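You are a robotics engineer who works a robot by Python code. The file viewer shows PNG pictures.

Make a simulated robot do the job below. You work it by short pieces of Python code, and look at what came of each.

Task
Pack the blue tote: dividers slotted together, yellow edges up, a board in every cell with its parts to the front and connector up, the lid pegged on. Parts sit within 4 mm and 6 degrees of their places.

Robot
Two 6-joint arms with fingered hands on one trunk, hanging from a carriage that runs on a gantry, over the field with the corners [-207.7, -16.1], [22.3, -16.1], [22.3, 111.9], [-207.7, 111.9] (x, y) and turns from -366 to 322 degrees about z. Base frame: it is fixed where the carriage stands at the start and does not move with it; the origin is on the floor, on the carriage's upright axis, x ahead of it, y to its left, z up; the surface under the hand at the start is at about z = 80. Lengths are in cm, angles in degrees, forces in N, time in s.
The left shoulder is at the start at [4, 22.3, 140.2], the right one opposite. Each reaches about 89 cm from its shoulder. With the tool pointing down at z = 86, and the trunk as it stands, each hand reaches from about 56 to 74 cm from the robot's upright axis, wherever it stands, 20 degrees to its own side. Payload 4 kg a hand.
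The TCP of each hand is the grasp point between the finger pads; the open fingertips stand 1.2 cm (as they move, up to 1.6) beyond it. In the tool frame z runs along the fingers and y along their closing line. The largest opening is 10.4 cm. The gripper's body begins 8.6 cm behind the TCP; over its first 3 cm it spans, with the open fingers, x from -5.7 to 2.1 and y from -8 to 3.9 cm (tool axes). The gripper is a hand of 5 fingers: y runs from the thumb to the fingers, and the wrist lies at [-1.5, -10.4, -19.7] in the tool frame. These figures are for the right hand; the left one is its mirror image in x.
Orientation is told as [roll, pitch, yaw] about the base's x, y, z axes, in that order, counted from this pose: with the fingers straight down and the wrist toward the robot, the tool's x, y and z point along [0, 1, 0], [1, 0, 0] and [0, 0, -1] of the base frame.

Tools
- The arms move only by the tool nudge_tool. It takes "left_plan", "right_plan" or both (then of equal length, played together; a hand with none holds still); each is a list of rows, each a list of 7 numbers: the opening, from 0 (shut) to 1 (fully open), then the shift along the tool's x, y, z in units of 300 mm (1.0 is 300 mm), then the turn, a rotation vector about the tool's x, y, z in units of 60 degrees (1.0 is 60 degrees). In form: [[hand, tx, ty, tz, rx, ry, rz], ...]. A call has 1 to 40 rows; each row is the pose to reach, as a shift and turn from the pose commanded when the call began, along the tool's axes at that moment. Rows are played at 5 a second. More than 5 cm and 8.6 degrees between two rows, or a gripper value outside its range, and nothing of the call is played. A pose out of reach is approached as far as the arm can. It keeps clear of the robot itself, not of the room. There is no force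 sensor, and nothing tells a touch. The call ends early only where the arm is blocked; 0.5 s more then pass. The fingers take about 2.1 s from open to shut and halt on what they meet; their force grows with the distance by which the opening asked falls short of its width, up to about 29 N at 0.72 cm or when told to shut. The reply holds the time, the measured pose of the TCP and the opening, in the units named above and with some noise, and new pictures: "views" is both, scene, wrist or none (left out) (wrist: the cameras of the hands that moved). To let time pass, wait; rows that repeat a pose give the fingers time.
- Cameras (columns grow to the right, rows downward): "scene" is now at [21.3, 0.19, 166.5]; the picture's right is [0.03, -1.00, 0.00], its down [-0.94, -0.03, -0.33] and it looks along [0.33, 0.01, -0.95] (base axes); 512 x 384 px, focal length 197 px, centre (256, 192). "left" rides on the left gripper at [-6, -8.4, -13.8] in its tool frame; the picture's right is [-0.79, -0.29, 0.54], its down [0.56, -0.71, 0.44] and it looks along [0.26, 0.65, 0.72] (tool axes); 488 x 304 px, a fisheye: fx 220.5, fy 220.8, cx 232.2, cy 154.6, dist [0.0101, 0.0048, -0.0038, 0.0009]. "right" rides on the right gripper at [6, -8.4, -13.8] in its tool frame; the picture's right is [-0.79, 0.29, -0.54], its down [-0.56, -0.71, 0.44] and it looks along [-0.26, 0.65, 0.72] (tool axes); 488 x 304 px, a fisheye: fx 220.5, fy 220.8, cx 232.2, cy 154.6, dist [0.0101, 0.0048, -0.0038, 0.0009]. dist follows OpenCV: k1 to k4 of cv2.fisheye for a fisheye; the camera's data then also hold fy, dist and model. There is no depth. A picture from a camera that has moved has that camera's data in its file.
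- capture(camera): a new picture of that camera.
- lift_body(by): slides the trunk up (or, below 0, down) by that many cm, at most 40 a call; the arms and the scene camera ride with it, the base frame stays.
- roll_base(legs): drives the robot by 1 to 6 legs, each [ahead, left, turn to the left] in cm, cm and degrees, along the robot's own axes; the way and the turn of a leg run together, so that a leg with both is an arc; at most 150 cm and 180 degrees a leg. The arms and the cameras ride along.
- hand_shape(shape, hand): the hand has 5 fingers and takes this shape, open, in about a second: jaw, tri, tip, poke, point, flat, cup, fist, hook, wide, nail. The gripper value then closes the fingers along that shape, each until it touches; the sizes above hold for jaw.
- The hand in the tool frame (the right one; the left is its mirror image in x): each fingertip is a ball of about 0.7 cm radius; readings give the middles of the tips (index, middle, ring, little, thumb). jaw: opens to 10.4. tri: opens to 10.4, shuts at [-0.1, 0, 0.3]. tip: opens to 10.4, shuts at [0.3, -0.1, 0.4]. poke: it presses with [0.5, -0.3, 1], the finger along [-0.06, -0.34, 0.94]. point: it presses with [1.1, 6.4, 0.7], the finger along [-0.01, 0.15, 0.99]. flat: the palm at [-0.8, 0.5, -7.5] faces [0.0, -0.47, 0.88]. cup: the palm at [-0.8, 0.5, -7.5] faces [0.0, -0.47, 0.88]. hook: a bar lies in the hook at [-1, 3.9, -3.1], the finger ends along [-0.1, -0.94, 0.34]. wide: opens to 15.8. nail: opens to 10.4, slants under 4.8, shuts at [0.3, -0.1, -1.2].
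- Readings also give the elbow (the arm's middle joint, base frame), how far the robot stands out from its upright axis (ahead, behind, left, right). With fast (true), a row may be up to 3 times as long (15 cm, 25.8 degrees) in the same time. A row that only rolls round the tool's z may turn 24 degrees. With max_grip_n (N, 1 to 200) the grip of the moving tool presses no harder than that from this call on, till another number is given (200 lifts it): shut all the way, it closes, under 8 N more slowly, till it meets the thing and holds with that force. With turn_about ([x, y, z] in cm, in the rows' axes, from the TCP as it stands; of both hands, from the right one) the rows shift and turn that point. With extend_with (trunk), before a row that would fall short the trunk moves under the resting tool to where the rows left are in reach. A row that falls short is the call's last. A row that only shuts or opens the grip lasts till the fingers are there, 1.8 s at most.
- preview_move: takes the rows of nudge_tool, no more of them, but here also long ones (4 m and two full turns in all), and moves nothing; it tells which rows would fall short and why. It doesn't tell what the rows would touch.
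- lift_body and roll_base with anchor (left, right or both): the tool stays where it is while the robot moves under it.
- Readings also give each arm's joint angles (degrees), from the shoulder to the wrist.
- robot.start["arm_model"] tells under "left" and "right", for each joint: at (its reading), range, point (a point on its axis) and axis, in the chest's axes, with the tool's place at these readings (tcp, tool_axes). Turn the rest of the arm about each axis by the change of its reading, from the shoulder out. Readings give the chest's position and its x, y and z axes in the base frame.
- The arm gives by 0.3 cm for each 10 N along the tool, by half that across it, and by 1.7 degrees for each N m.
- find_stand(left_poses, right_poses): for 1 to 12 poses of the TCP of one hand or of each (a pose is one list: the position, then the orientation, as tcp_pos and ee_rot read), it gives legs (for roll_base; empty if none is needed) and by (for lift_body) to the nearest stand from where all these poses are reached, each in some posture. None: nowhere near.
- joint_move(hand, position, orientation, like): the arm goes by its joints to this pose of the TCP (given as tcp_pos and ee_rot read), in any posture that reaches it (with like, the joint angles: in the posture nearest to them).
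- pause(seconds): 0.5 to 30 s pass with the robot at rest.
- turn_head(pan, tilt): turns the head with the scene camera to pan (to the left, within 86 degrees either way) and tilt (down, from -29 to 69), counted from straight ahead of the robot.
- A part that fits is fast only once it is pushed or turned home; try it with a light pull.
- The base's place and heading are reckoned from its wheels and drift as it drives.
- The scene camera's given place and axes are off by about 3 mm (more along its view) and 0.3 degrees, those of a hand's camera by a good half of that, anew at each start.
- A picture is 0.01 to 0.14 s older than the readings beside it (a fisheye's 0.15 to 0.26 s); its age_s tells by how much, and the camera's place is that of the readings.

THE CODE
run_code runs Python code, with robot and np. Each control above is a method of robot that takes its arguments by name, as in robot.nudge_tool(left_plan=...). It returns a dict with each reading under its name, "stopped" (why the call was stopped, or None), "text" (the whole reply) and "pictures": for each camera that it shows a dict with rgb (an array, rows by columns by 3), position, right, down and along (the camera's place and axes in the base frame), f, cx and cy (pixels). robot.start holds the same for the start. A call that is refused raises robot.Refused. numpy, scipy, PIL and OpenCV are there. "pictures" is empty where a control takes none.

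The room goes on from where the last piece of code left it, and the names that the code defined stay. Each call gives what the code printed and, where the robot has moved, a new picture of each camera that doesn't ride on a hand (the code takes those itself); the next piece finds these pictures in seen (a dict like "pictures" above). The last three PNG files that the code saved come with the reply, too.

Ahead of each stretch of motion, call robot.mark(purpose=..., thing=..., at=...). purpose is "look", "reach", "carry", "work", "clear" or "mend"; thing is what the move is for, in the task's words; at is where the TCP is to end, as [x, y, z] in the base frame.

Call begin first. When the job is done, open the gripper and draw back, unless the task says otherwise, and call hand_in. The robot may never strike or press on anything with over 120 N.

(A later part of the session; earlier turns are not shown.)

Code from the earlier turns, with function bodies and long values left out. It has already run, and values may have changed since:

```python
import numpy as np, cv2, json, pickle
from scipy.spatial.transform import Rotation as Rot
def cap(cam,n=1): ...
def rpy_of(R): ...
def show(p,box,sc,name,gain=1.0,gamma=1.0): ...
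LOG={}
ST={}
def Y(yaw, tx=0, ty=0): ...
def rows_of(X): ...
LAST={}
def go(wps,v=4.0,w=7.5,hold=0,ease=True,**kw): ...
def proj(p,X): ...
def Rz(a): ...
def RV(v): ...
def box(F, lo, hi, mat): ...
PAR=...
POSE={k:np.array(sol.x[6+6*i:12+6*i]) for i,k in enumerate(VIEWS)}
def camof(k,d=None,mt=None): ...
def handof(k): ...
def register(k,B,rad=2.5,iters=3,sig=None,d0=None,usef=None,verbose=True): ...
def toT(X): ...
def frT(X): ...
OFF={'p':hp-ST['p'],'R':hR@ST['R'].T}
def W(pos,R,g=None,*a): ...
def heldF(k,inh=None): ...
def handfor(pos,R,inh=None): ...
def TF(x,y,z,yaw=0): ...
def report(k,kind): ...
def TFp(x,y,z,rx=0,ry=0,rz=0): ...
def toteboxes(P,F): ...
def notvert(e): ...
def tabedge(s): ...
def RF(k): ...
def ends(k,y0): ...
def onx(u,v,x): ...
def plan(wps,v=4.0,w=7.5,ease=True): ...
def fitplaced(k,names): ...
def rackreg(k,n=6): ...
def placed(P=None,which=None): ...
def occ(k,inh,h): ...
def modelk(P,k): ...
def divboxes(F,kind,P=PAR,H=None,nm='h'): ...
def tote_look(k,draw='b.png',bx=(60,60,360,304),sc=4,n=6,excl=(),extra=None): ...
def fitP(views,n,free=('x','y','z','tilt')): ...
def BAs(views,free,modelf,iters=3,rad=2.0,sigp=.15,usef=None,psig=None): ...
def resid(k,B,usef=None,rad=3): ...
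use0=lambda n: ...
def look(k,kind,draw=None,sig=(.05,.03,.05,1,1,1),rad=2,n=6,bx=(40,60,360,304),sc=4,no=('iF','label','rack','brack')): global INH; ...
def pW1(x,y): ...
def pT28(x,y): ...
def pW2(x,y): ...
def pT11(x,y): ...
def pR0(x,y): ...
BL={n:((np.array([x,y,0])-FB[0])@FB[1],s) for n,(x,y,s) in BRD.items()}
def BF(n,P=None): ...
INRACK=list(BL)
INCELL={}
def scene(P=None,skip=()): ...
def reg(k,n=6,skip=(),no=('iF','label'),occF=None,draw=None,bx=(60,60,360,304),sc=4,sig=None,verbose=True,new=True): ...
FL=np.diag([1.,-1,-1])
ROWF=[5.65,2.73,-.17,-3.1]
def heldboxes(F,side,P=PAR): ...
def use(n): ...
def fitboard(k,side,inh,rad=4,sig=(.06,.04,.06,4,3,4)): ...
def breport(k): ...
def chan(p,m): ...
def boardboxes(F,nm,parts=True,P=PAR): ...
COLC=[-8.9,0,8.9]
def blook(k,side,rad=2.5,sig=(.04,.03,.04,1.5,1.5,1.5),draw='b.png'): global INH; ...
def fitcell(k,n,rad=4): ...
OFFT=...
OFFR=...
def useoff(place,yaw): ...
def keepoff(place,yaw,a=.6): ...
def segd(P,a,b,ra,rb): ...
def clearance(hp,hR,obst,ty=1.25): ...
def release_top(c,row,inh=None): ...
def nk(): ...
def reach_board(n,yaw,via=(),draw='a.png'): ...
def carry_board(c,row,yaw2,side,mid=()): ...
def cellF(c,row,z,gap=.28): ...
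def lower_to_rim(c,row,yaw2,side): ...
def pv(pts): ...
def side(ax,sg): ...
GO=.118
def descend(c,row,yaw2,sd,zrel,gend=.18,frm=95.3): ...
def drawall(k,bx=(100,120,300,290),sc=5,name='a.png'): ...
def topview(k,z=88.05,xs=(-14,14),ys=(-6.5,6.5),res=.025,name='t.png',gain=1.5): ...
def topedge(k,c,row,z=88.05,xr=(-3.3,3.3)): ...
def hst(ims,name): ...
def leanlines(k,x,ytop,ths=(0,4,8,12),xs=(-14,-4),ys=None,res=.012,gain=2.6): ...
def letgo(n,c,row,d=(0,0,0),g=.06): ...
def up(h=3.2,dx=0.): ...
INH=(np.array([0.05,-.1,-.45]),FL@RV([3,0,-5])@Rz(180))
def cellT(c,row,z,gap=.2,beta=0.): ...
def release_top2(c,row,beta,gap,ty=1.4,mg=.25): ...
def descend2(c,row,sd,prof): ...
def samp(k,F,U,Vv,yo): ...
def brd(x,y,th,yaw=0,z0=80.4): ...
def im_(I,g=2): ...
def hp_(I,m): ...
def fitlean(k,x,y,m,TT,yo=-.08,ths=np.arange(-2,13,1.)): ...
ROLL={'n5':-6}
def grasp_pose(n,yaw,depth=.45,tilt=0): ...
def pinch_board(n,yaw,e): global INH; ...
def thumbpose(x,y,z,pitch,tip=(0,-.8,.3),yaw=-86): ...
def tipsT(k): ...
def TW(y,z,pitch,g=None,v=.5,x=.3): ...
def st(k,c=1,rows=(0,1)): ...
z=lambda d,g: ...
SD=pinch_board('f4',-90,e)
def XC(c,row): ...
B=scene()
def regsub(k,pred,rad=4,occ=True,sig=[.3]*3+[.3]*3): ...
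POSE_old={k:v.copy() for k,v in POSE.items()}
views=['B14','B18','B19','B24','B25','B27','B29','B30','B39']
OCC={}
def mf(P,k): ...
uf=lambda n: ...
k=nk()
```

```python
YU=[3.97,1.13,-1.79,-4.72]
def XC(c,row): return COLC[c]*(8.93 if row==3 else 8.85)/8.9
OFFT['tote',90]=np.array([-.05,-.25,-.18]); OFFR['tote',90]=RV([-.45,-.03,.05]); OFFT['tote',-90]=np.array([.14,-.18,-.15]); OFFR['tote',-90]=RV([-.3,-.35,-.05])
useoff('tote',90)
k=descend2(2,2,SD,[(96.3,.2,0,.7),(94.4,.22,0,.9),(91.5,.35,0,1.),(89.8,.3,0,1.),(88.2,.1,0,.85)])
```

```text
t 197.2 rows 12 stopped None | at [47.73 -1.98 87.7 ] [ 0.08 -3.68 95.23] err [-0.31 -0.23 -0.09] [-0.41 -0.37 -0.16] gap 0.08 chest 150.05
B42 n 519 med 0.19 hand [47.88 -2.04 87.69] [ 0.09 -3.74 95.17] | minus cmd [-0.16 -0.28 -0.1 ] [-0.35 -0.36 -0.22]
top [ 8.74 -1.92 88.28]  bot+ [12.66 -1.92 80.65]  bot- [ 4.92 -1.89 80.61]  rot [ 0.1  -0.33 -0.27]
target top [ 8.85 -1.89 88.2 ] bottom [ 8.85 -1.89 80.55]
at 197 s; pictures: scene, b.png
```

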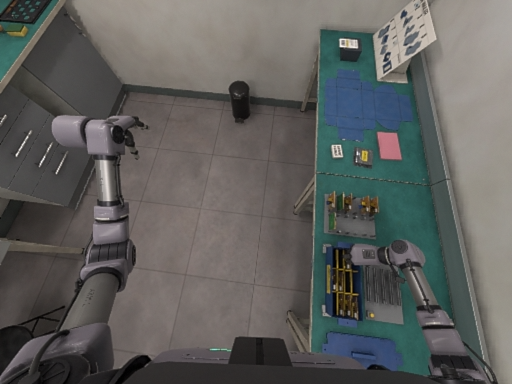

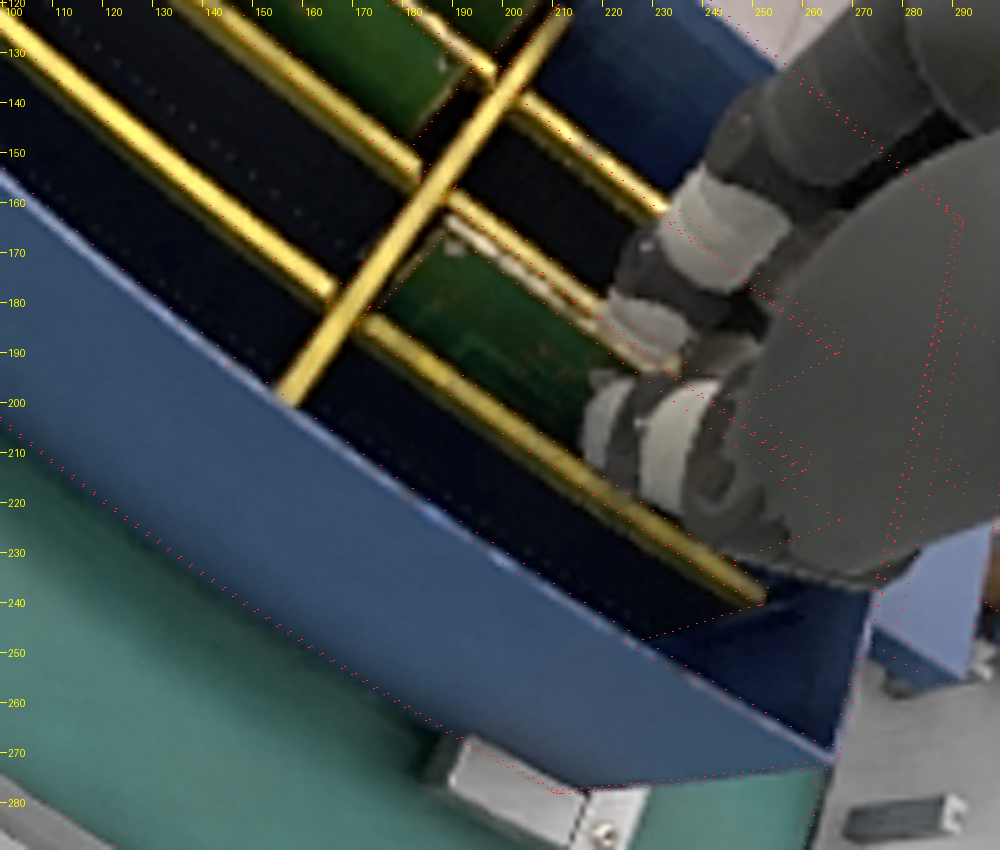

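```python
def letgo(n,c,row,d=(0,0,0),g=.06):
    d=np.array(d,float)
    robot.mark(purpose='clear',thing='board',at=list(map(float,ST['p']+d+[0,0,4])))
    X=([np.r_[ST['p']+d,0,0,0,0.]] if np.linalg.norm(d)>.05 else [])+[np.r_[ST['p']+d,0,0,0,g]]
    r=robot.nudge_tool(right_plan=rows_of(np.array(X)),views='none'); LAST['r']=r; ST['p']=ST['p']+d; ST['g']=g
    print('t',r['time'],r['stopped'],'gap',r['right_finger_gap'])
    INCELL[n]=(np.array([XC(c,row),YU[row]+.13,88.1]),RV([-2,0,0]))
    return r
def reach_board(n,yaw,via=(),draw='a.png',depth=.42):
    useoff('rack',yaw); gp,gR=grasp_pose(n,yaw,depth=depth)
    robot.mark(purpose='reach',thing='board',at=list(map(float,gp)))
    d=ST['p']-gp; d[2]=0; d*=min(1,4/np.linalg.norm(d))
    wps=list(via)+[W(gp+d+[0,0,4.6],gR),W(gp+[0,0,2.3],gR,None,2.8),W(gp,gR,None,1.6)]
    rr=robot.preview_move(right_plan=rows_of(plan(wps))); assert rr['text'].startswith('every row'),rr['text']
    r=go(wps,hold=2); assert not r['stopped']
    k=nk(); reg(k,draw=draw,bx=(100,90,340,304),sc=4); keepoff('rack',yaw,.4)
    hp,hR=handof(k); e=hR.T@(BF(n)[0]-hp); print('board top in hand',e); return e
def pinch_board(n,yaw,e,depth=.45):
    global INH
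    d=ST['R']@np.array([np.clip(e[0],-.3,.3)*.7,e[1]+.06,0]); d[2]=np.clip(-e[2]-depth,-.2,.2)
    assert abs(e[1])<.6 and abs(e[2]+depth)<.35,e
    r=go([(ST['p']+d,ST['R'],0.0)],hold=2,max_grip_n=18)
    INRACK.remove(n); sd='tan' if (BL[n][1]>0)==(yaw<0) else 'grn'
    Rb=RV([0,-ROLL.get(n,0),0])@FL@RV([3.2,0,-4.9])
    INH=(np.array([.08+e[0]*.3,-.08,-depth]),Rb if sd=='tan' else Rb@Rz(180)); return sd
for n,yy in(('n2',1.33),('n3',-1.66),('n4',-4.15),('n5',1.17),('n6',4.0)): INCELL[n][0][1]=yy; INCELL[n][0][2]=88.1 if n!='n4' else 88.0
letgo('f4',2,2,(.05,0,-.27))
assert LAST['r']['right_finger_gap']>.3
e=reach_board('n1',90,via=up(dx=1.),depth=.25)
```

```text
t 198.5 None gap 0.8
t 200.9 rows 11 stopped None | at [63.7   4.5  88.28] [ 0.29 -0.06 92.83] err [-0.27 -0.19  0.14] [-0.21 -0.22 -0.1 ] gap 1.34 chest 150.05
B43 n 271 med 0.17 hand [63.97  4.44 88.21] [ 0.36 -0.15 92.86] | minus cmd [-0.   -0.25  0.07] [-0.13 -0.14 -0.07]
board top in hand [-0.03 -0.12 -0.04]
at 201 s; pictures: scene, a.png
```

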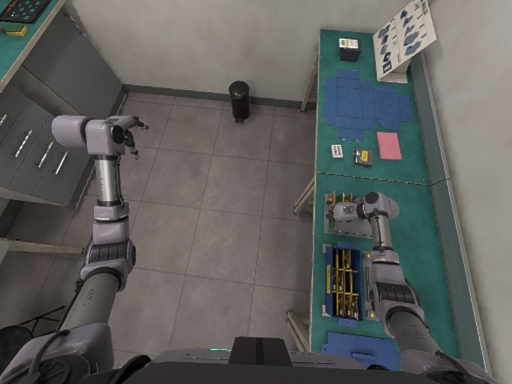

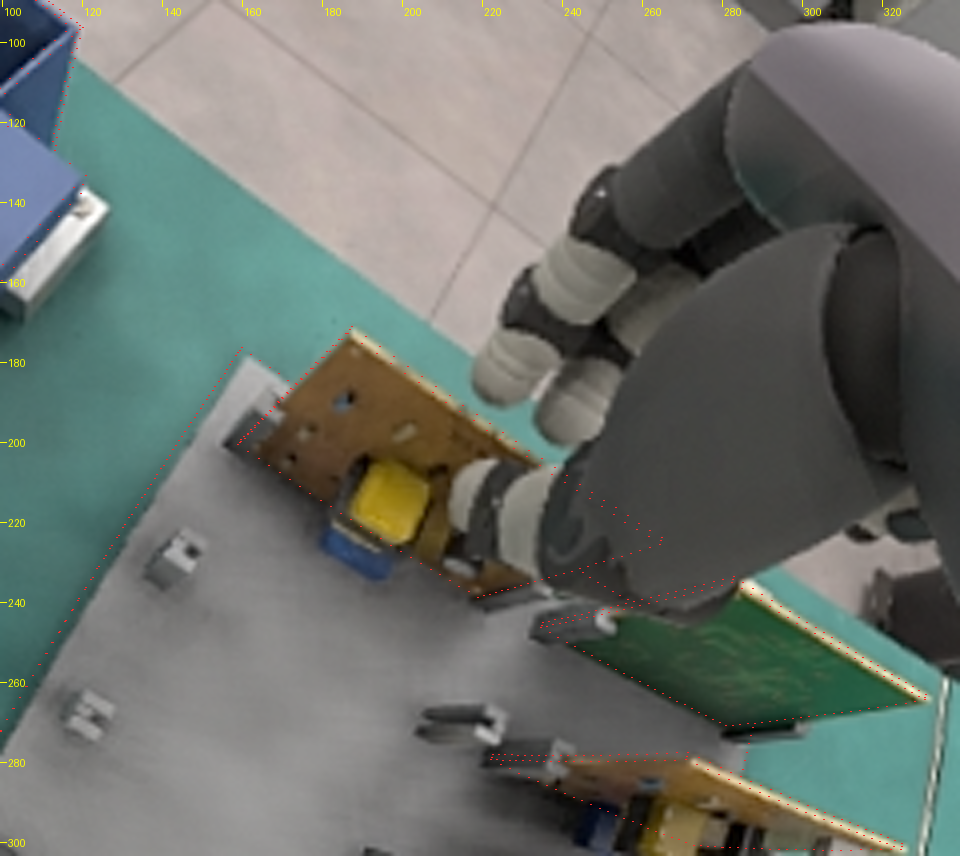

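```python
SD=pinch_board('n1',90,e,depth=.25)
def carry_board(c,row,yaw2,sd,mid=(),beta=0.):
    useoff('tote',yaw2); tp,tR=handfor(*cellT(c,row,97.2,.25,beta)); p0=ST['p'].copy(); R0_=ST['R'].copy()
    robot.mark(purpose='carry',thing='board',at=list(map(float,tp-[0,0,8])))
    wps=[(p0+[0,0,3.6],R0_,None,1.6),(p0+[0,0,8.7],R0_,None,3)]+(list(mid) or [(p0+[-4,0,9.9],R0_,None)])+[W(tp+[2.5,0,.9],tR),W(tp,tR,None,2)]
    rr=robot.preview_move(right_plan=rows_of(plan(wps))); assert rr['text'].startswith('every row'),rr['text']
    r=go(wps,hold=2); assert not r['stopped']
    k=nk(); blook(k,sd,rad=4,sig=(.06,.04,.06,3,2.5,3)); return k
mid=[(np.array([62,4,97.9]),Y(62),None),(np.array([58,3.2,98.2]),Y(0),None),(np.array([53,3,98.2]),Y(-58,-2),None)]
k=carry_board(2,0,-90,SD,mid=mid)
```

```text
t 201.9 rows 3 stopped None | at [63.84  4.4  87.98] [ 0.27 -0.1  92.85] err [-0.15 -0.23  0.04] [-0.18 -0.23 -0.08] gap 0.02 chest 150.05
Traceback (most recent call last):
  File "code142", line 10, in <module>
    k=carry_board(2,0,-90,SD,mid=mid)
  File "code142", line 6, in carry_board
    rr=robot.preview_move(right_plan=rows_of(plan(wps))); assert rr['text'].startswith('every row'),rr['text']
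                                                                 ~~~~~~~~~~~~~~~~~~~~~^^^^^^^^^^^^^
AssertionError: right hand would fall short: row 35 (row 35: the arm would meet the robot's body; short by 1.0 cm and 0.0 degrees; another posture of the arm reaches the last pose; with extend_with the robot looks for a place from which the rows are in reach)
right fingertips at the last pose, as now bent (base frame): [[48.2, 3.0, 96.6], [46.6, 2.8, 96.6], [44.9, 4.3, 102.5], [43.3, 4.4, 103.1], [47.5, 4.3, 96.6]]
at 202 s; pictures: scene
```

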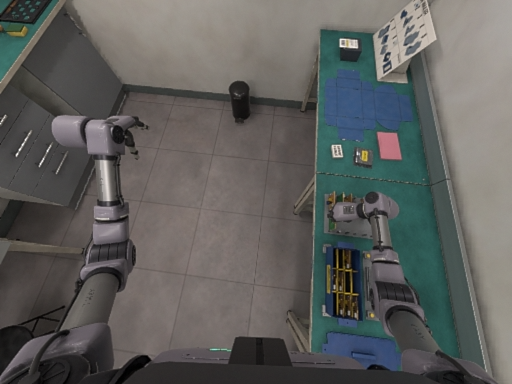

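```python
def cellT(c,row,z,gap=.2,beta=0.,x=None):
    y=YU[row]-gap-4.85*np.sin(np.radians(beta)) if beta>=0 else YU[row]-gap-3.7*np.sin(np.radians(beta))
    p,R=TF(XC(c,row) if x is None else x,y,z); return p,R@RV([beta,0,0])
for beta,gap in((3.5,.15),(5,.25),(6.5,.3),(7.5,.35)):
    F=cellT(2,0,88.05,gap,beta); hp,hR=handfor(*F)
    print(beta,gap,'top',toT(F[0])[1].round(2),'bottom',toT(F[0]+F[1]@[0,0,-7.65])[1].round(2),'pitch',rpy_of(hR)[1].round(1),'clear',[round(float(clearance(hp,hR,[frT([8.8,5.8,88.7])],ty=ty)),2) for ty in(.65,.95)],release_top2(2,0,beta,gap,ty=.95,mg=.05))
```

```text
3.5 0.15 top 3.52 bottom 3.99 pitch 0.3 clear [0.05, -0.2] 88.54999999999997
5 0.25 top 3.3 bottom 3.96 pitch 1.8 clear [0.29, 0.04] 88.1
6.5 0.3 top 3.12 bottom 3.99 pitch 3.3 clear [0.49, 0.24] 88.1
7.5 0.35 top 2.99 bottom 3.99 pitch 4.3 clear [0.64, 0.39] 88.1
at 202 s; pictures: none, as the robot has not moved
```

```python
def XC(c,row): return COLC[c]*(8.93 if row==3 else 8.72 if row==0 else 8.85)/8.9
mid=[(np.array([62,4,97.9]),Y(62),None),(np.array([58,3.2,98.2]),Y(0),None),(np.array([53,2.7,98.2]),Y(-58),None)]
k=carry_board(2,0,-90,SD,mid=mid,beta=3.)
```

```text
t 209.4 rows 37 stopped None | at [47.65  3.02 96.85] [  0.23  -0.27 -85.07] err [ 0.12 -0.39 -0.25] [-0.35 -0.47  0.01] gap 0.02 chest 150.05
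B44 n 243 med 0.21 hand [47.75  3.15 96.78] [ -0.12  -0.51 -85.18] | minus cmd [ 0.22 -0.26 -0.32] [-0.62 -0.14 -0.09]
held: n 38 med 0.15 d [-0.1  -0.01  0.06  1.42 -0.02 -0.13] +- [0.02 0.03 0.04 0.23 0.4  0.42]
top [ 8.7   3.35 97.09]  bot+ [12.55  3.88 89.44]  bot- [ 4.81  3.9  89.47]  rot [ 4.1   0.2  -0.17]
inh [-0.03 -0.05 -0.31] [ 4.62  0.13 -5.03]
at 209 s; pictures: scene, b.png
```

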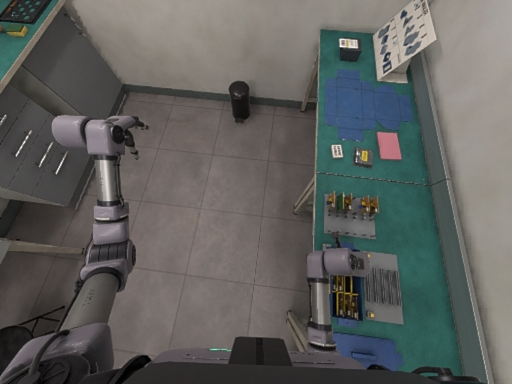

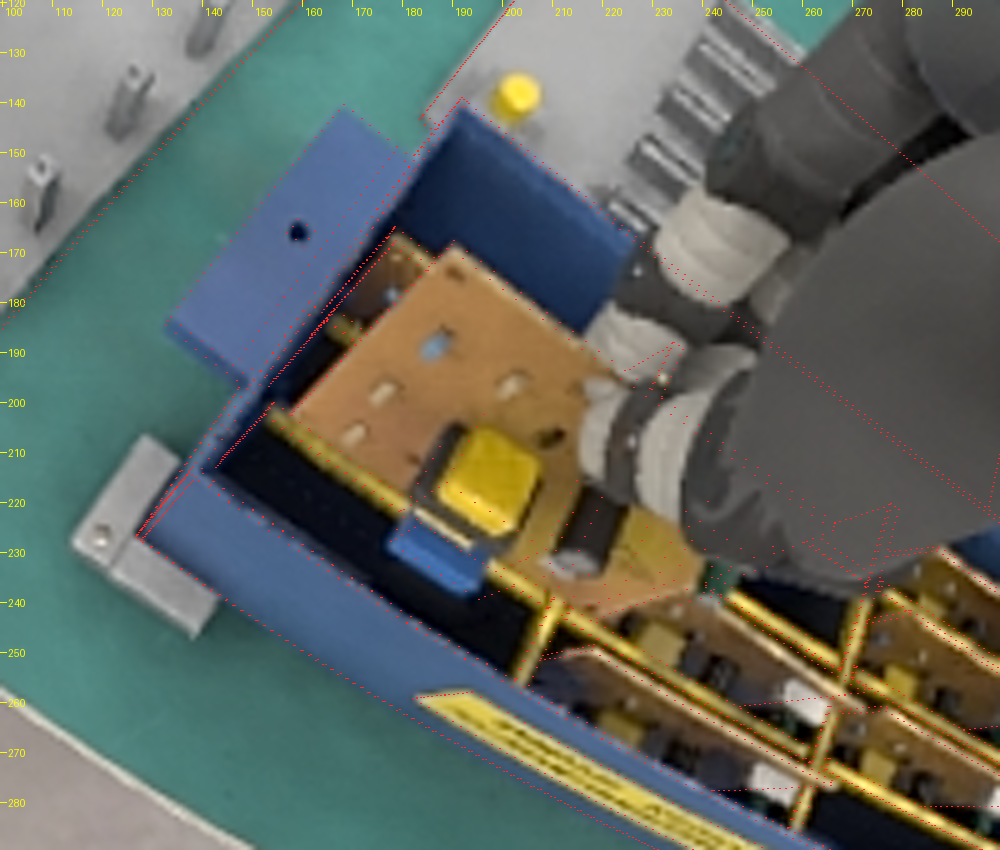

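```python
keepoff('tote',-90,.4); useoff('tote',-90); print(OFF['p'])
k=descend2(2,0,SD,[(96.3,.27,4,.7),(94.4,.3,4,.9),(92,.28,4,1.),(90,.28,4.5,1.),(88.2,.32,5.5,.85)])
print(tipsT(k).round(2).tolist())
```

```text
[ 0.17 -0.21 -0.22]
t 211.9 rows 12 stopped None | at [47.6   2.61 88.11] [  0.48   0.95 -85.14] err [ 0.  -0.6  0. ] [-0.33 -0.53 -0.21] gap 0.02 chest 150.05
B45 n 181 med 0.20 hand [47.7   2.84 88.05] [  0.35   0.59 -85.11] | minus cmd [ 0.11 -0.37 -0.06] [-0.69 -0.43 -0.18]
top [ 8.65  3.03 88.36]  bot+ [12.55  3.72 80.75]  bot- [ 4.81  3.74 80.73]  rot [ 5.24 -0.16 -0.11]
target top [ 8.72  3.19 88.2 ] bottom [ 8.72  3.92 80.59]
[[9.34, 2.67, 87.66], [7.74, 2.56, 87.79], [8.65, 3.71, 87.74]]
at 212 s; pictures: scene, b.png
```

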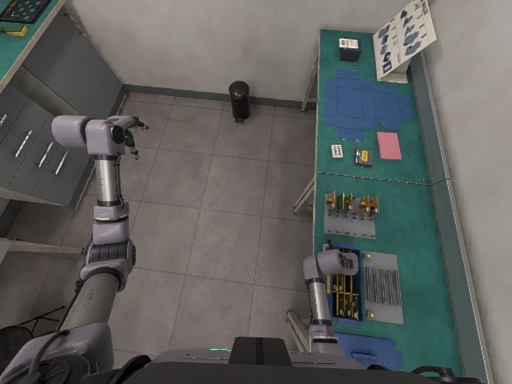

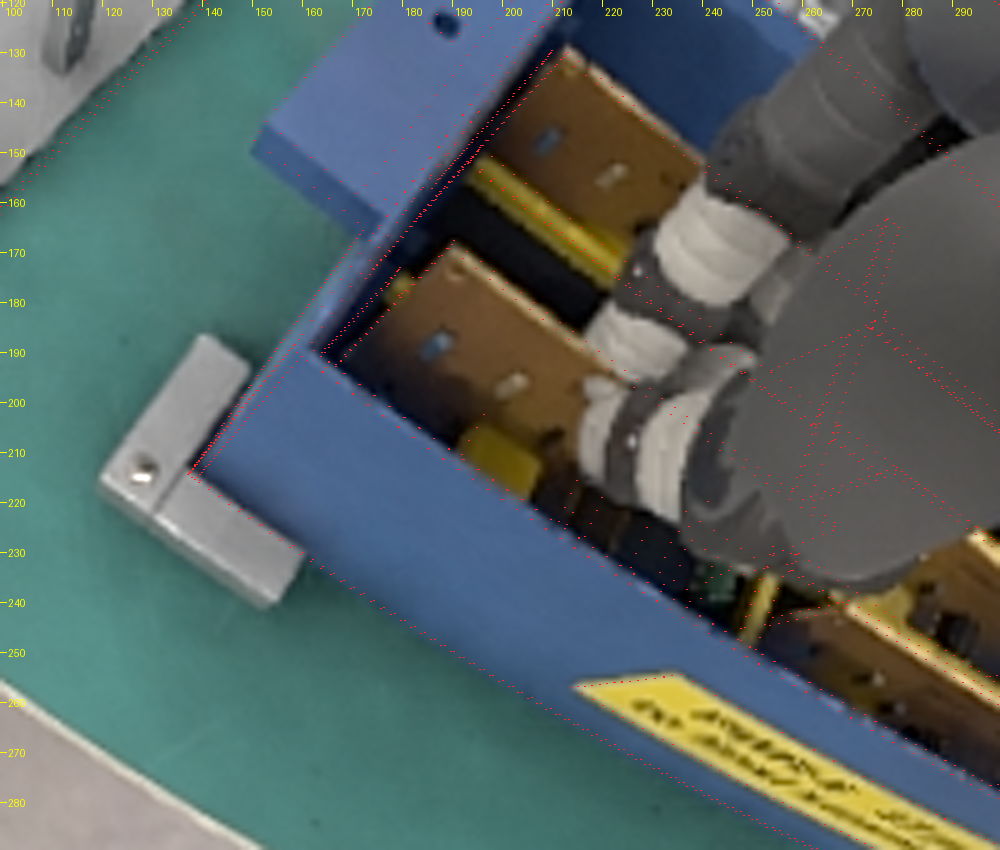

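```python
p0=ST['p'].copy(); z=lambda d,g: np.r_[p0+d,0,0,0,g]
robot.mark(purpose='carry',thing='board',at=list(map(float,p0+[.08,.2,-.38])))
X=np.array([z([.08,.2,-.05],0),z([.08,.2,-.38],0),z([.08,.2,-.38],0),z([.08,.2,-.38],0)])
r=robot.nudge_tool(right_plan=rows_of(X),views='none'); LAST['r']=r; ST['p']=X[-1,:3].copy(); print(r['stopped'])
k=nk(); reg(k,occF=heldF); breport(k); print(tipsT(k).round(2).tolist()); show(LOG[k],(100,120,300,290),5,'a.png',gain=1.8)
```

```text
None
B46 n 157 med 0.18 hand [47.79  3.03 87.76] [  0.29   0.57 -85.15] | minus cmd [ 0.11 -0.38  0.03] [-0.72 -0.38 -0.21]
top [ 8.74  3.22 88.07]  bot+ [12.63  3.91 80.46]  bot- [ 4.89  3.93 80.44]  rot [ 5.21 -0.11 -0.14]
[[9.43, 2.86, 87.37], [7.82, 2.75, 87.51], [8.74, 3.9, 87.45]]
at 213 s; pictures: scene, a.png
```

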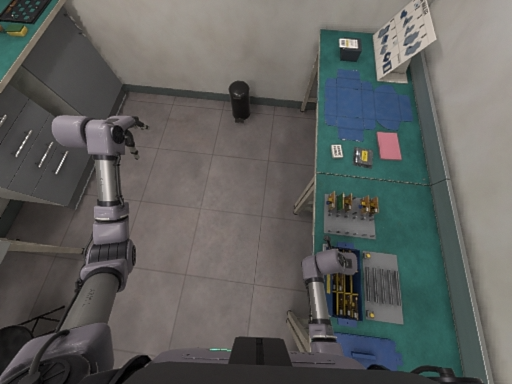

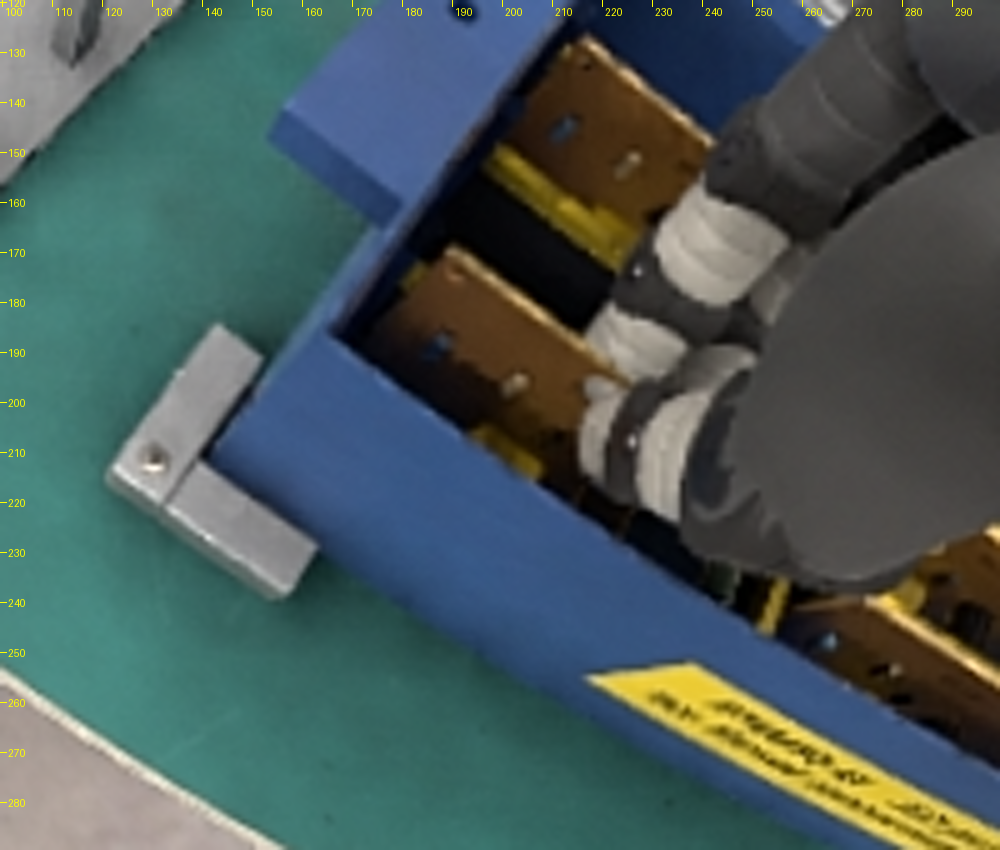

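```python
letgo('n1',2,0,g=.047)
p0=ST['p'].copy(); R0_=ST['R'].copy()
via=[(p0+[0,.45,.6],RV([3,0,0])@R0_,None,.6),(p0+[0,.5,1.9],RV([4,0,0])@R0_,None,1.3),(p0+[2.5,-1.5,4.4],RV([2,0,0])@R0_,GO,3.)]
e=reach_board('f6',-90,via=via,depth=.25)
```

```text
t 214.1 None gap 0.6
t 217.5 rows 16 stopped None | at [ 73.86 -15.59  88.13] [  0.34  -0.38 -86.92] err [-0.   -0.35  0.12] [-0.38 -0.49  0.22] gap 1.09 chest 150.05
B47 n 65 med 0.09 hand [ 73.74 -15.48  88.05] [ -0.16  -0.5  -86.89] | minus cmd [-0.12 -0.25  0.04] [-0.52  0.    0.25]
board top in hand [ 0.16 -0.04 -0.2 ]
at 218 s; pictures: scene, a.png
```

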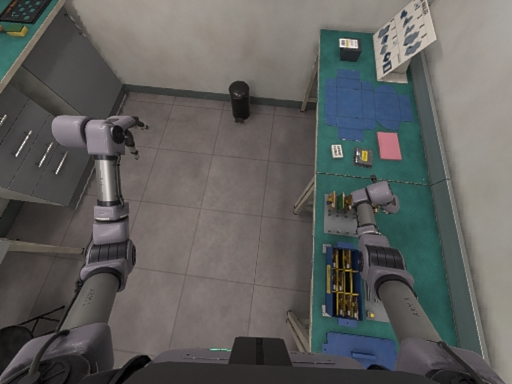

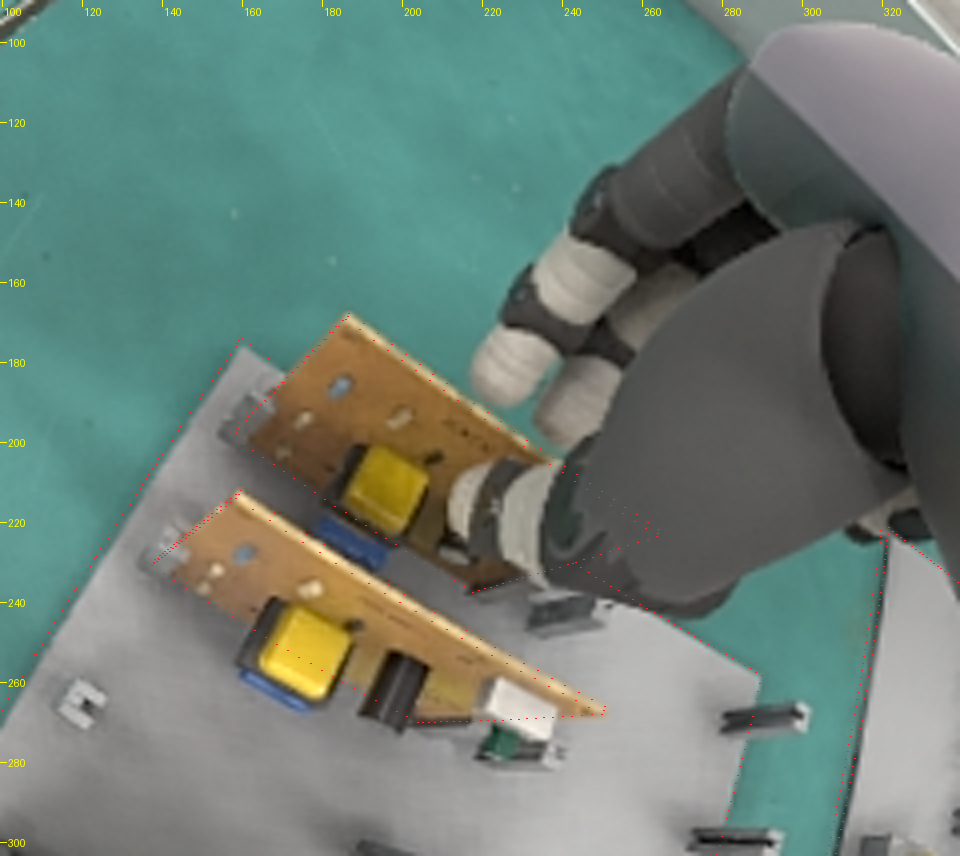

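```python
SD=pinch_board('f6',-90,e,depth=.2)
p0=ST['p'].copy()
k=carry_board(2,1,-90,SD,mid=[(p0+[-3.5,2.2,9.9],ST['R'].copy(),None)])
def tops(k,cells,z=88.08):
    o=[]
    for c,row in cells:
        p=topedge(k,c,row,z=z)
        if len(p)>3: y=np.median(p[:,1])+ROWF[row]-1.75; o.append((c,row,len(p),round(float(y),2),'lean %.1f'%np.degrees(np.arctan((y-YU[row])/(3.7 if y>YU[row] else 4.85)))))
    print(o,'camera',toT(camof(k)['position']).round(1))
tops(k,[(2,0),(1,0),(1,1),(0,1),(0,2),(0,3)]); topview(k,res=.02)
```

```text
t 218.6 rows 3 stopped None | at [ 73.93 -15.62  88.06] [  0.21  -0.2  -86.86] err [-0.04 -0.38  0.04] [-0.2  -0.36  0.28] gap 0.02 chest 150.05
t 221.9 rows 16 stopped None | at [47.4   0.59 97.17] [  0.13  -2.77 -85.32] err [-0.17 -0.26 -0.05] [ 0.02 -0.5  -0.25] gap 0.02 chest 150.05
B48 n 358 med 0.18 hand [47.6   0.67 97.27] [ -0.13  -3.08 -85.33] | minus cmd [ 0.04 -0.17  0.05] [-0.31 -0.26 -0.28]
held: n 36 med 0.10 d [-0.06 -0.04  0.06 -0.87  2.01  1.97] +- [0.02 0.03 0.05 0.24 0.36 0.35]
top [ 8.69  0.9  97.52]  bot+ [12.29  0.91 89.74]  bot- [ 4.56  0.68 90.02]  rot [-0.72  2.03  1.75]
inh [ 0.1  -0.05 -0.26] [ 2.37  2.05 -2.83]
[(2, 0, 15, 3.96, 'lean -0.1'), (1, 0, 16, 4.06, 'lean 1.4'), (1, 1, 15, 1.36, 'lean 3.6'), (0, 1, 15, 1.38, 'lean 3.9'), (0, 2, 13, -1.66, 'lean 2.0'), (0, 3, 14, -4.09, 'lean 9.7')] camera [ 13.9  10.4 110.6]
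at 222 s; pictures: scene, b.png, t.png
```

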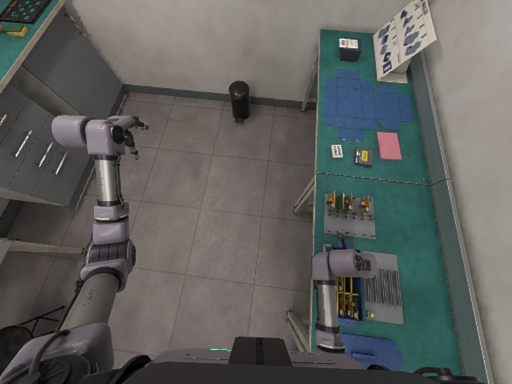

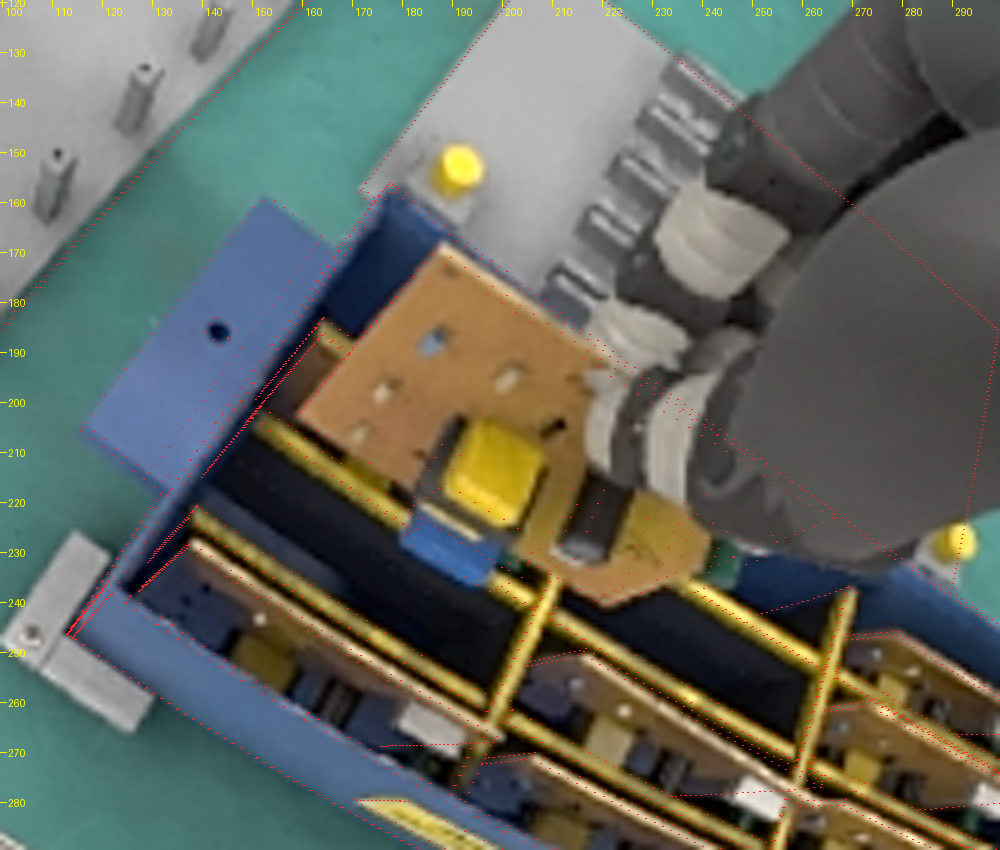

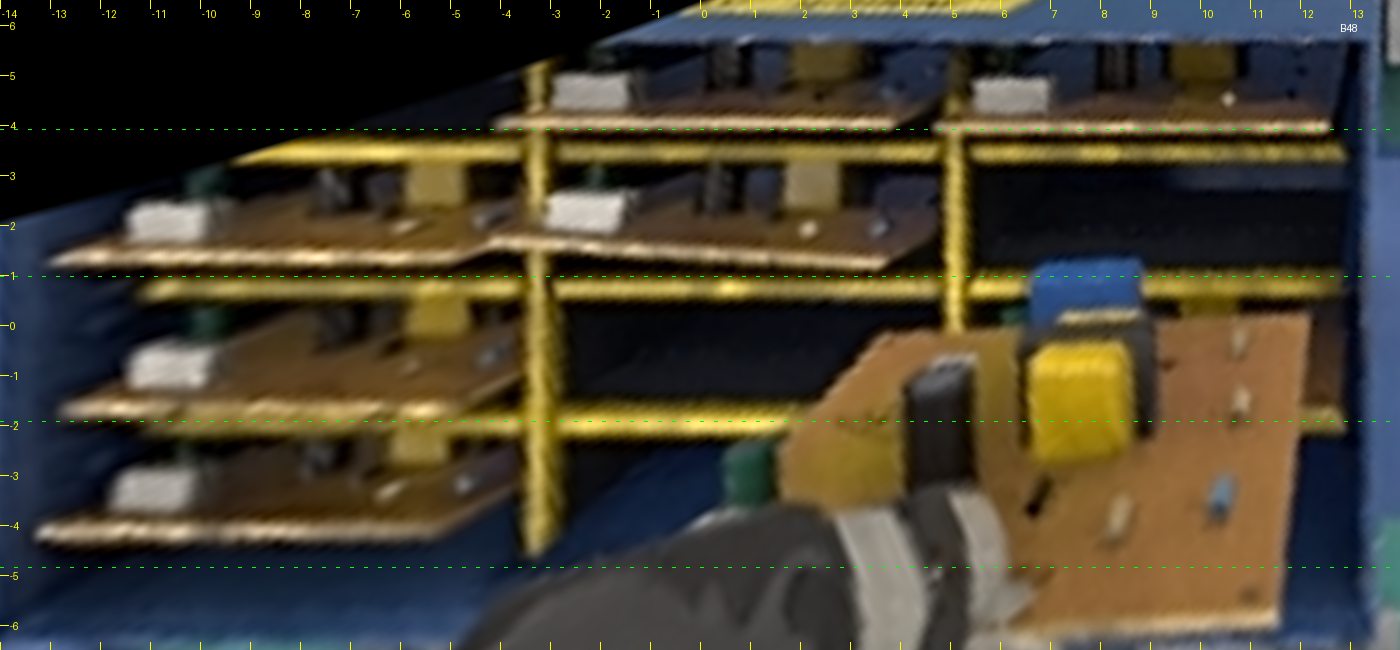

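```python
INCELL['n5']=(np.array([-.28,1.42,88.08]),Rz(-3.3)@RV([-2.5,0,0])); INCELL['n1']=(np.array([8.66,3.96,88.1]),RV([0,0,0]))
keepoff('tote',-90,.3); useoff('tote',-90); print(OFF['p'])
k=descend2(2,1,SD,[(96.6,.2,0,.55),(94.4,.22,0,.9),(91.5,.33,0,1.),(89.8,.25,0,1.),(88.25,.05,0,.85)])
print(tipsT(k).round(2).tolist())
```

```text
[ 0.13 -0.2  -0.14]
t 224.8 rows 13 stopped None | at [47.62  0.68 87.96] [  2.2   -2.04 -87.02] err [-0.02 -0.38 -0.17] [ 0.04 -0.51  0.06] gap 0.02 chest 150.05
B49 n 232 med 0.15 hand [47.84  0.73 87.94] [  2.01  -2.4  -87.01] | minus cmd [ 0.2  -0.33 -0.19] [-0.32 -0.34  0.06]
top [ 8.92  0.95 88.2 ]  bot+ [12.8   0.97 80.55]  bot- [ 5.06  0.94 80.54]  rot [ 0.07 -0.07  0.19]
target top [ 8.85  1.08 88.25] bottom [ 8.85  1.08 80.6 ]
[[9.49, 0.24, 87.55], [7.89, 0.26, 87.62], [8.83, 1.34, 87.6]]
at 225 s; pictures: scene, b.png
```

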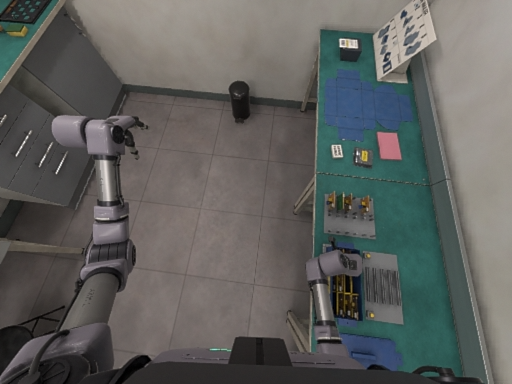

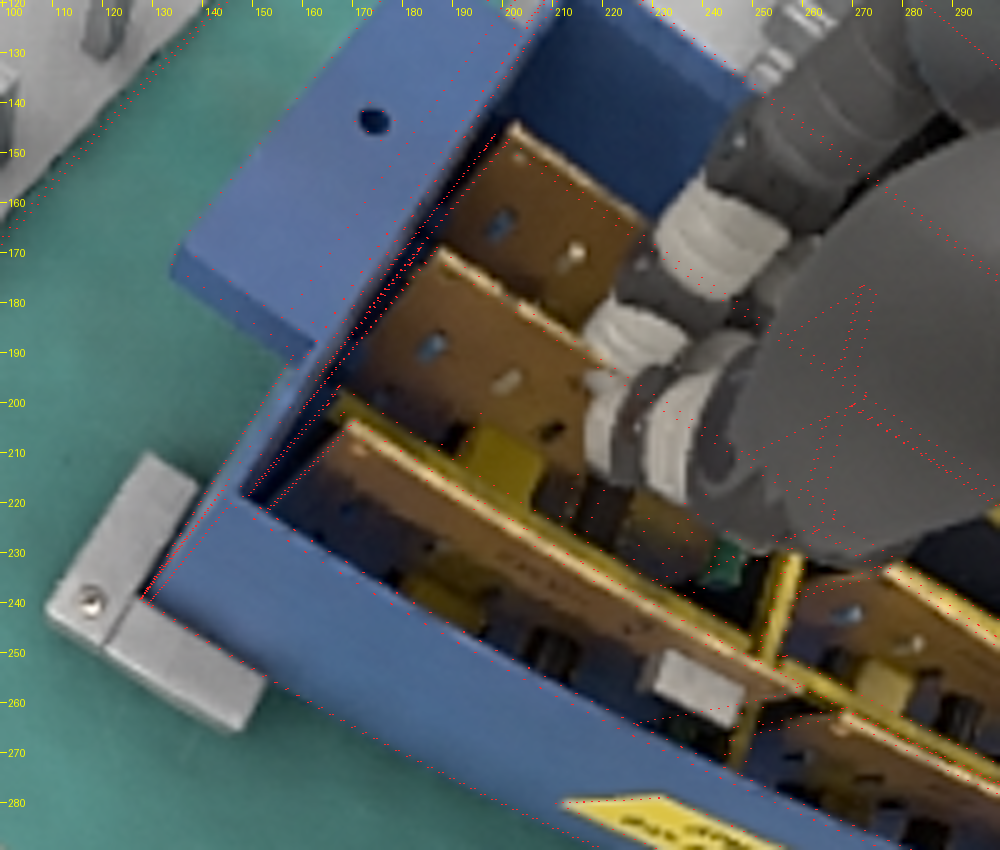

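```python
letgo('f6',2,1,(0,.09,-.18),g=.047)
assert LAST['r']['right_finger_gap']>.25
e=reach_board('f5',-90,via=up(dx=1.5),depth=.25)
```

```text
t 226.2 None gap 0.48
t 229.1 rows 14 stopped None | at [ 74.04 -11.73  88.06] [  0.28   0.01 -87.07] err [ 0.11 -0.46  0.06] [-0.19 -0.36  0.13] gap 1.36 chest 150.05
B50 n 54 med 0.12 hand [ 73.93 -11.57  88.19] [  0.04  -0.3  -87.07] | minus cmd [ 0.01 -0.31  0.2 ] [-0.51 -0.13  0.13]
board top in hand [-0.03 -0.13 -0.06]
at 229 s; pictures: scene, a.png
```

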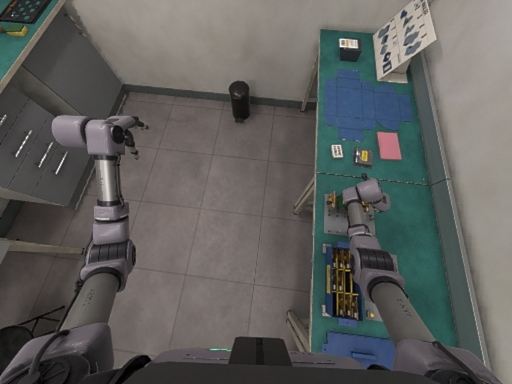

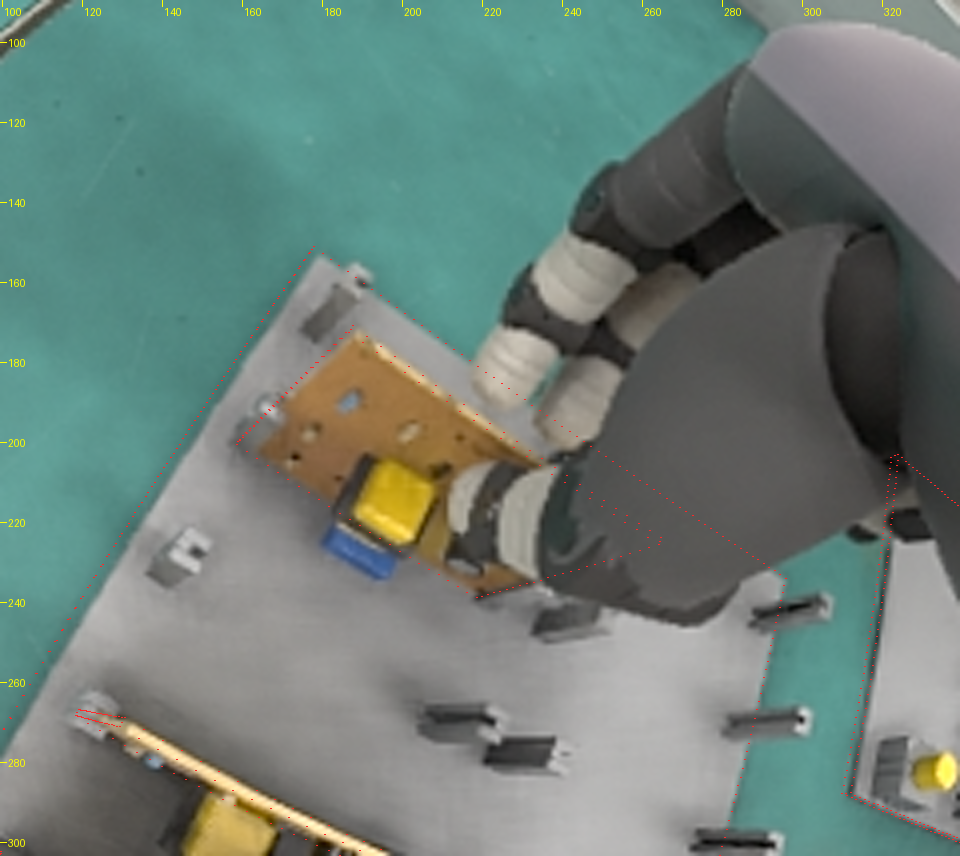

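```python
SD=pinch_board('f5',-90,e,depth=.25)
def XC(c,row): return COLC[c]*(8.72 if row==0 else 8.85)/8.9 if row<3 else [-8.8,.1,9.0][c]
k=carry_board(2,3,-90,SD,mid=[(ST['p']+[-4,1,9.9],ST['R'].copy(),None)])
tops(k,[(2,0),(2,1),(2,2),(1,0),(1,1),(0,1),(0,2),(0,3)]); topview(k,res=.02)
```

```text
t 230.2 rows 3 stopped None | at [ 74.12 -11.63  88.09] [  0.3   -0.07 -87.1 ] err [ 0.21 -0.43  0.29] [-0.27 -0.39  0.1 ] gap 0.02 chest 150.05
t 233.3 rows 15 stopped None | at [47.93 -5.34 97.27] [ -0.08  -2.96 -85.2 ] err [ 0.12 -0.32  0.18] [-0.15 -0.3  -0.2 ] gap 0.02 chest 150.05
B51 n 388 med 0.14 hand [48.06 -5.22 97.24] [ -0.31  -3.2  -85.22] | minus cmd [ 0.25 -0.2   0.15] [-0.41 -0.1  -0.23]
held: n 3 med 0.97 d [-0.1   0.    0.01  0.37  3.81  0.81] +- [0.05 0.04 0.06 3.   2.02 2.99]
top [ 9.08 -4.98 97.49]  bot+ [12.41 -4.88 89.59]  bot- [ 4.69 -4.98 90.13]  rot [0.38 3.98 0.73]
inh [ 0.03 -0.08 -0.25] [ 3.6   3.89 -3.86]
[(2, 0, 10, 3.98, 'lean 0.2'), (2, 1, 15, 1.1, 'lean -0.4'), (2, 2, 14, -1.72, 'lean 1.1'), (0, 3, 15, -4.11, 'lean 9.4')] camera [ 14.4   4.5 110.5]
at 233 s; pictures: scene, b.png, t.png
```

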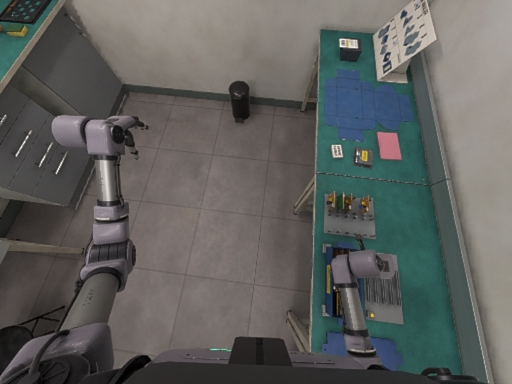

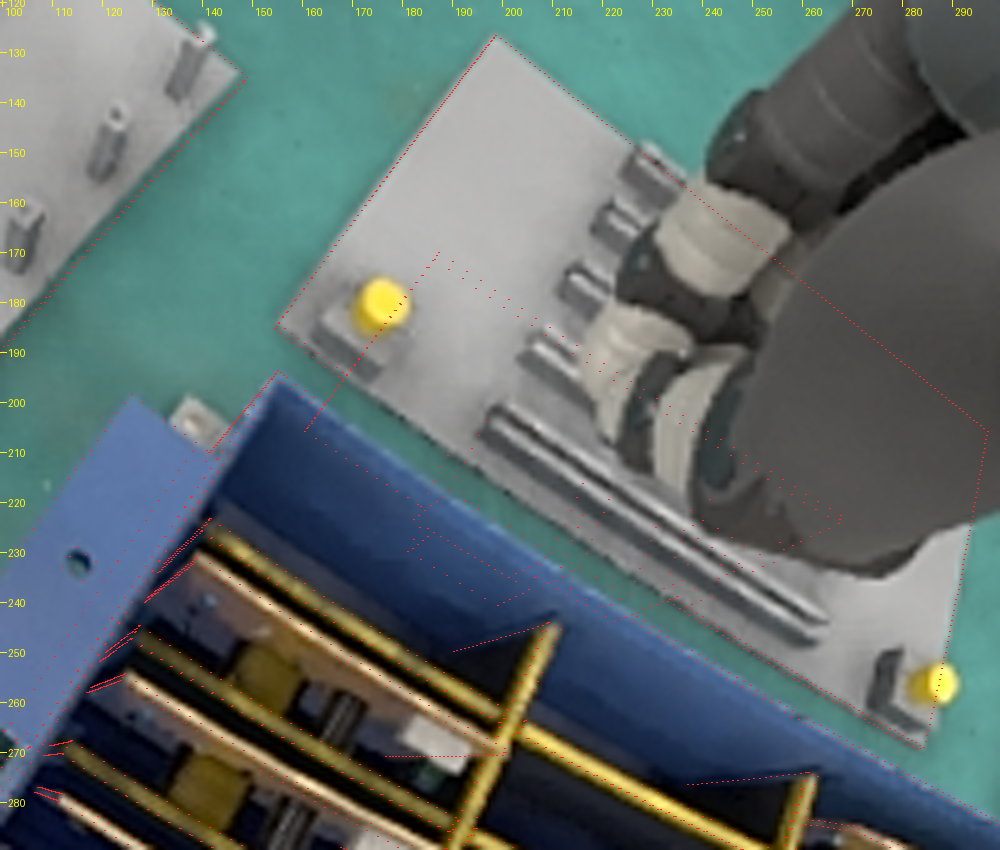

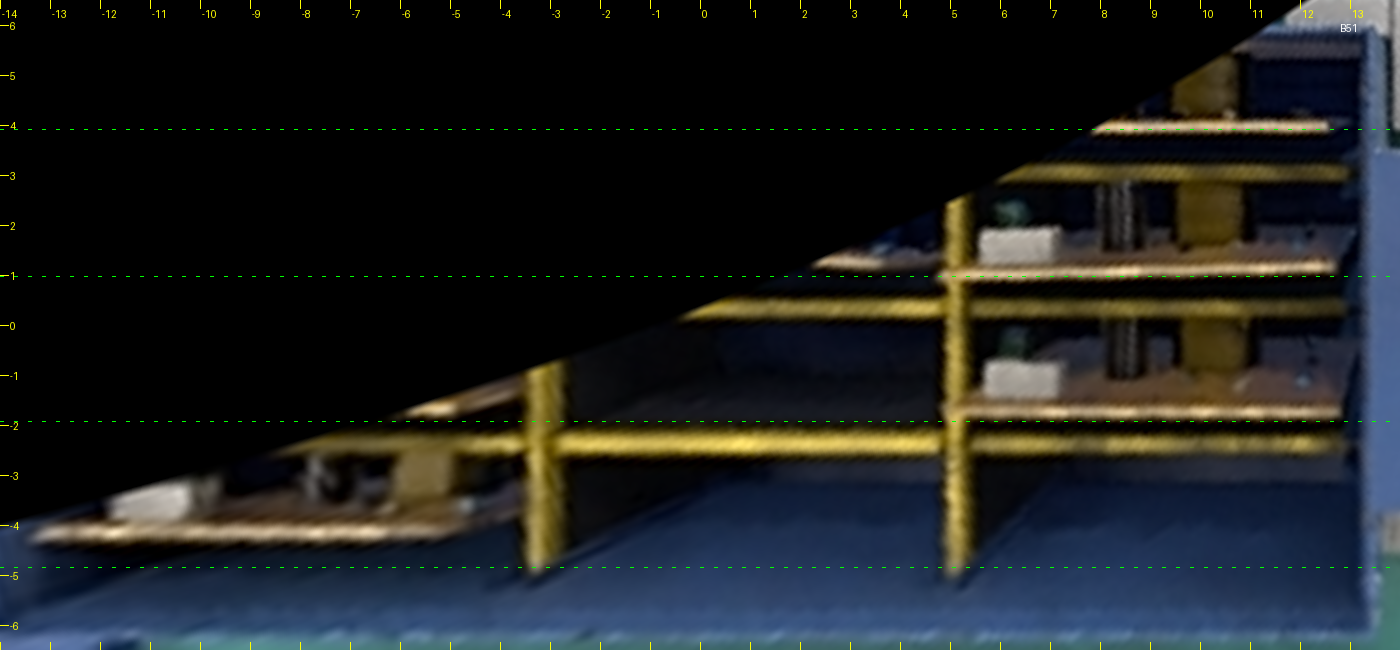

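```python
ps=cap('scene',8); show(ps,(310,170,420,300),9,'s.png',gain=1.6)
show(LOG[k],(0,0,488,304),3,'r.png',gain=1.4)
print(LOG[k]['tips'][[0,1,4]])
```

```text
[[ 0.62  0.45  0.24]
 [-1.    0.08  0.22]
 [ 0.03 -0.18 -0.01]]
at 233 s; pictures: s.png, r.png
```

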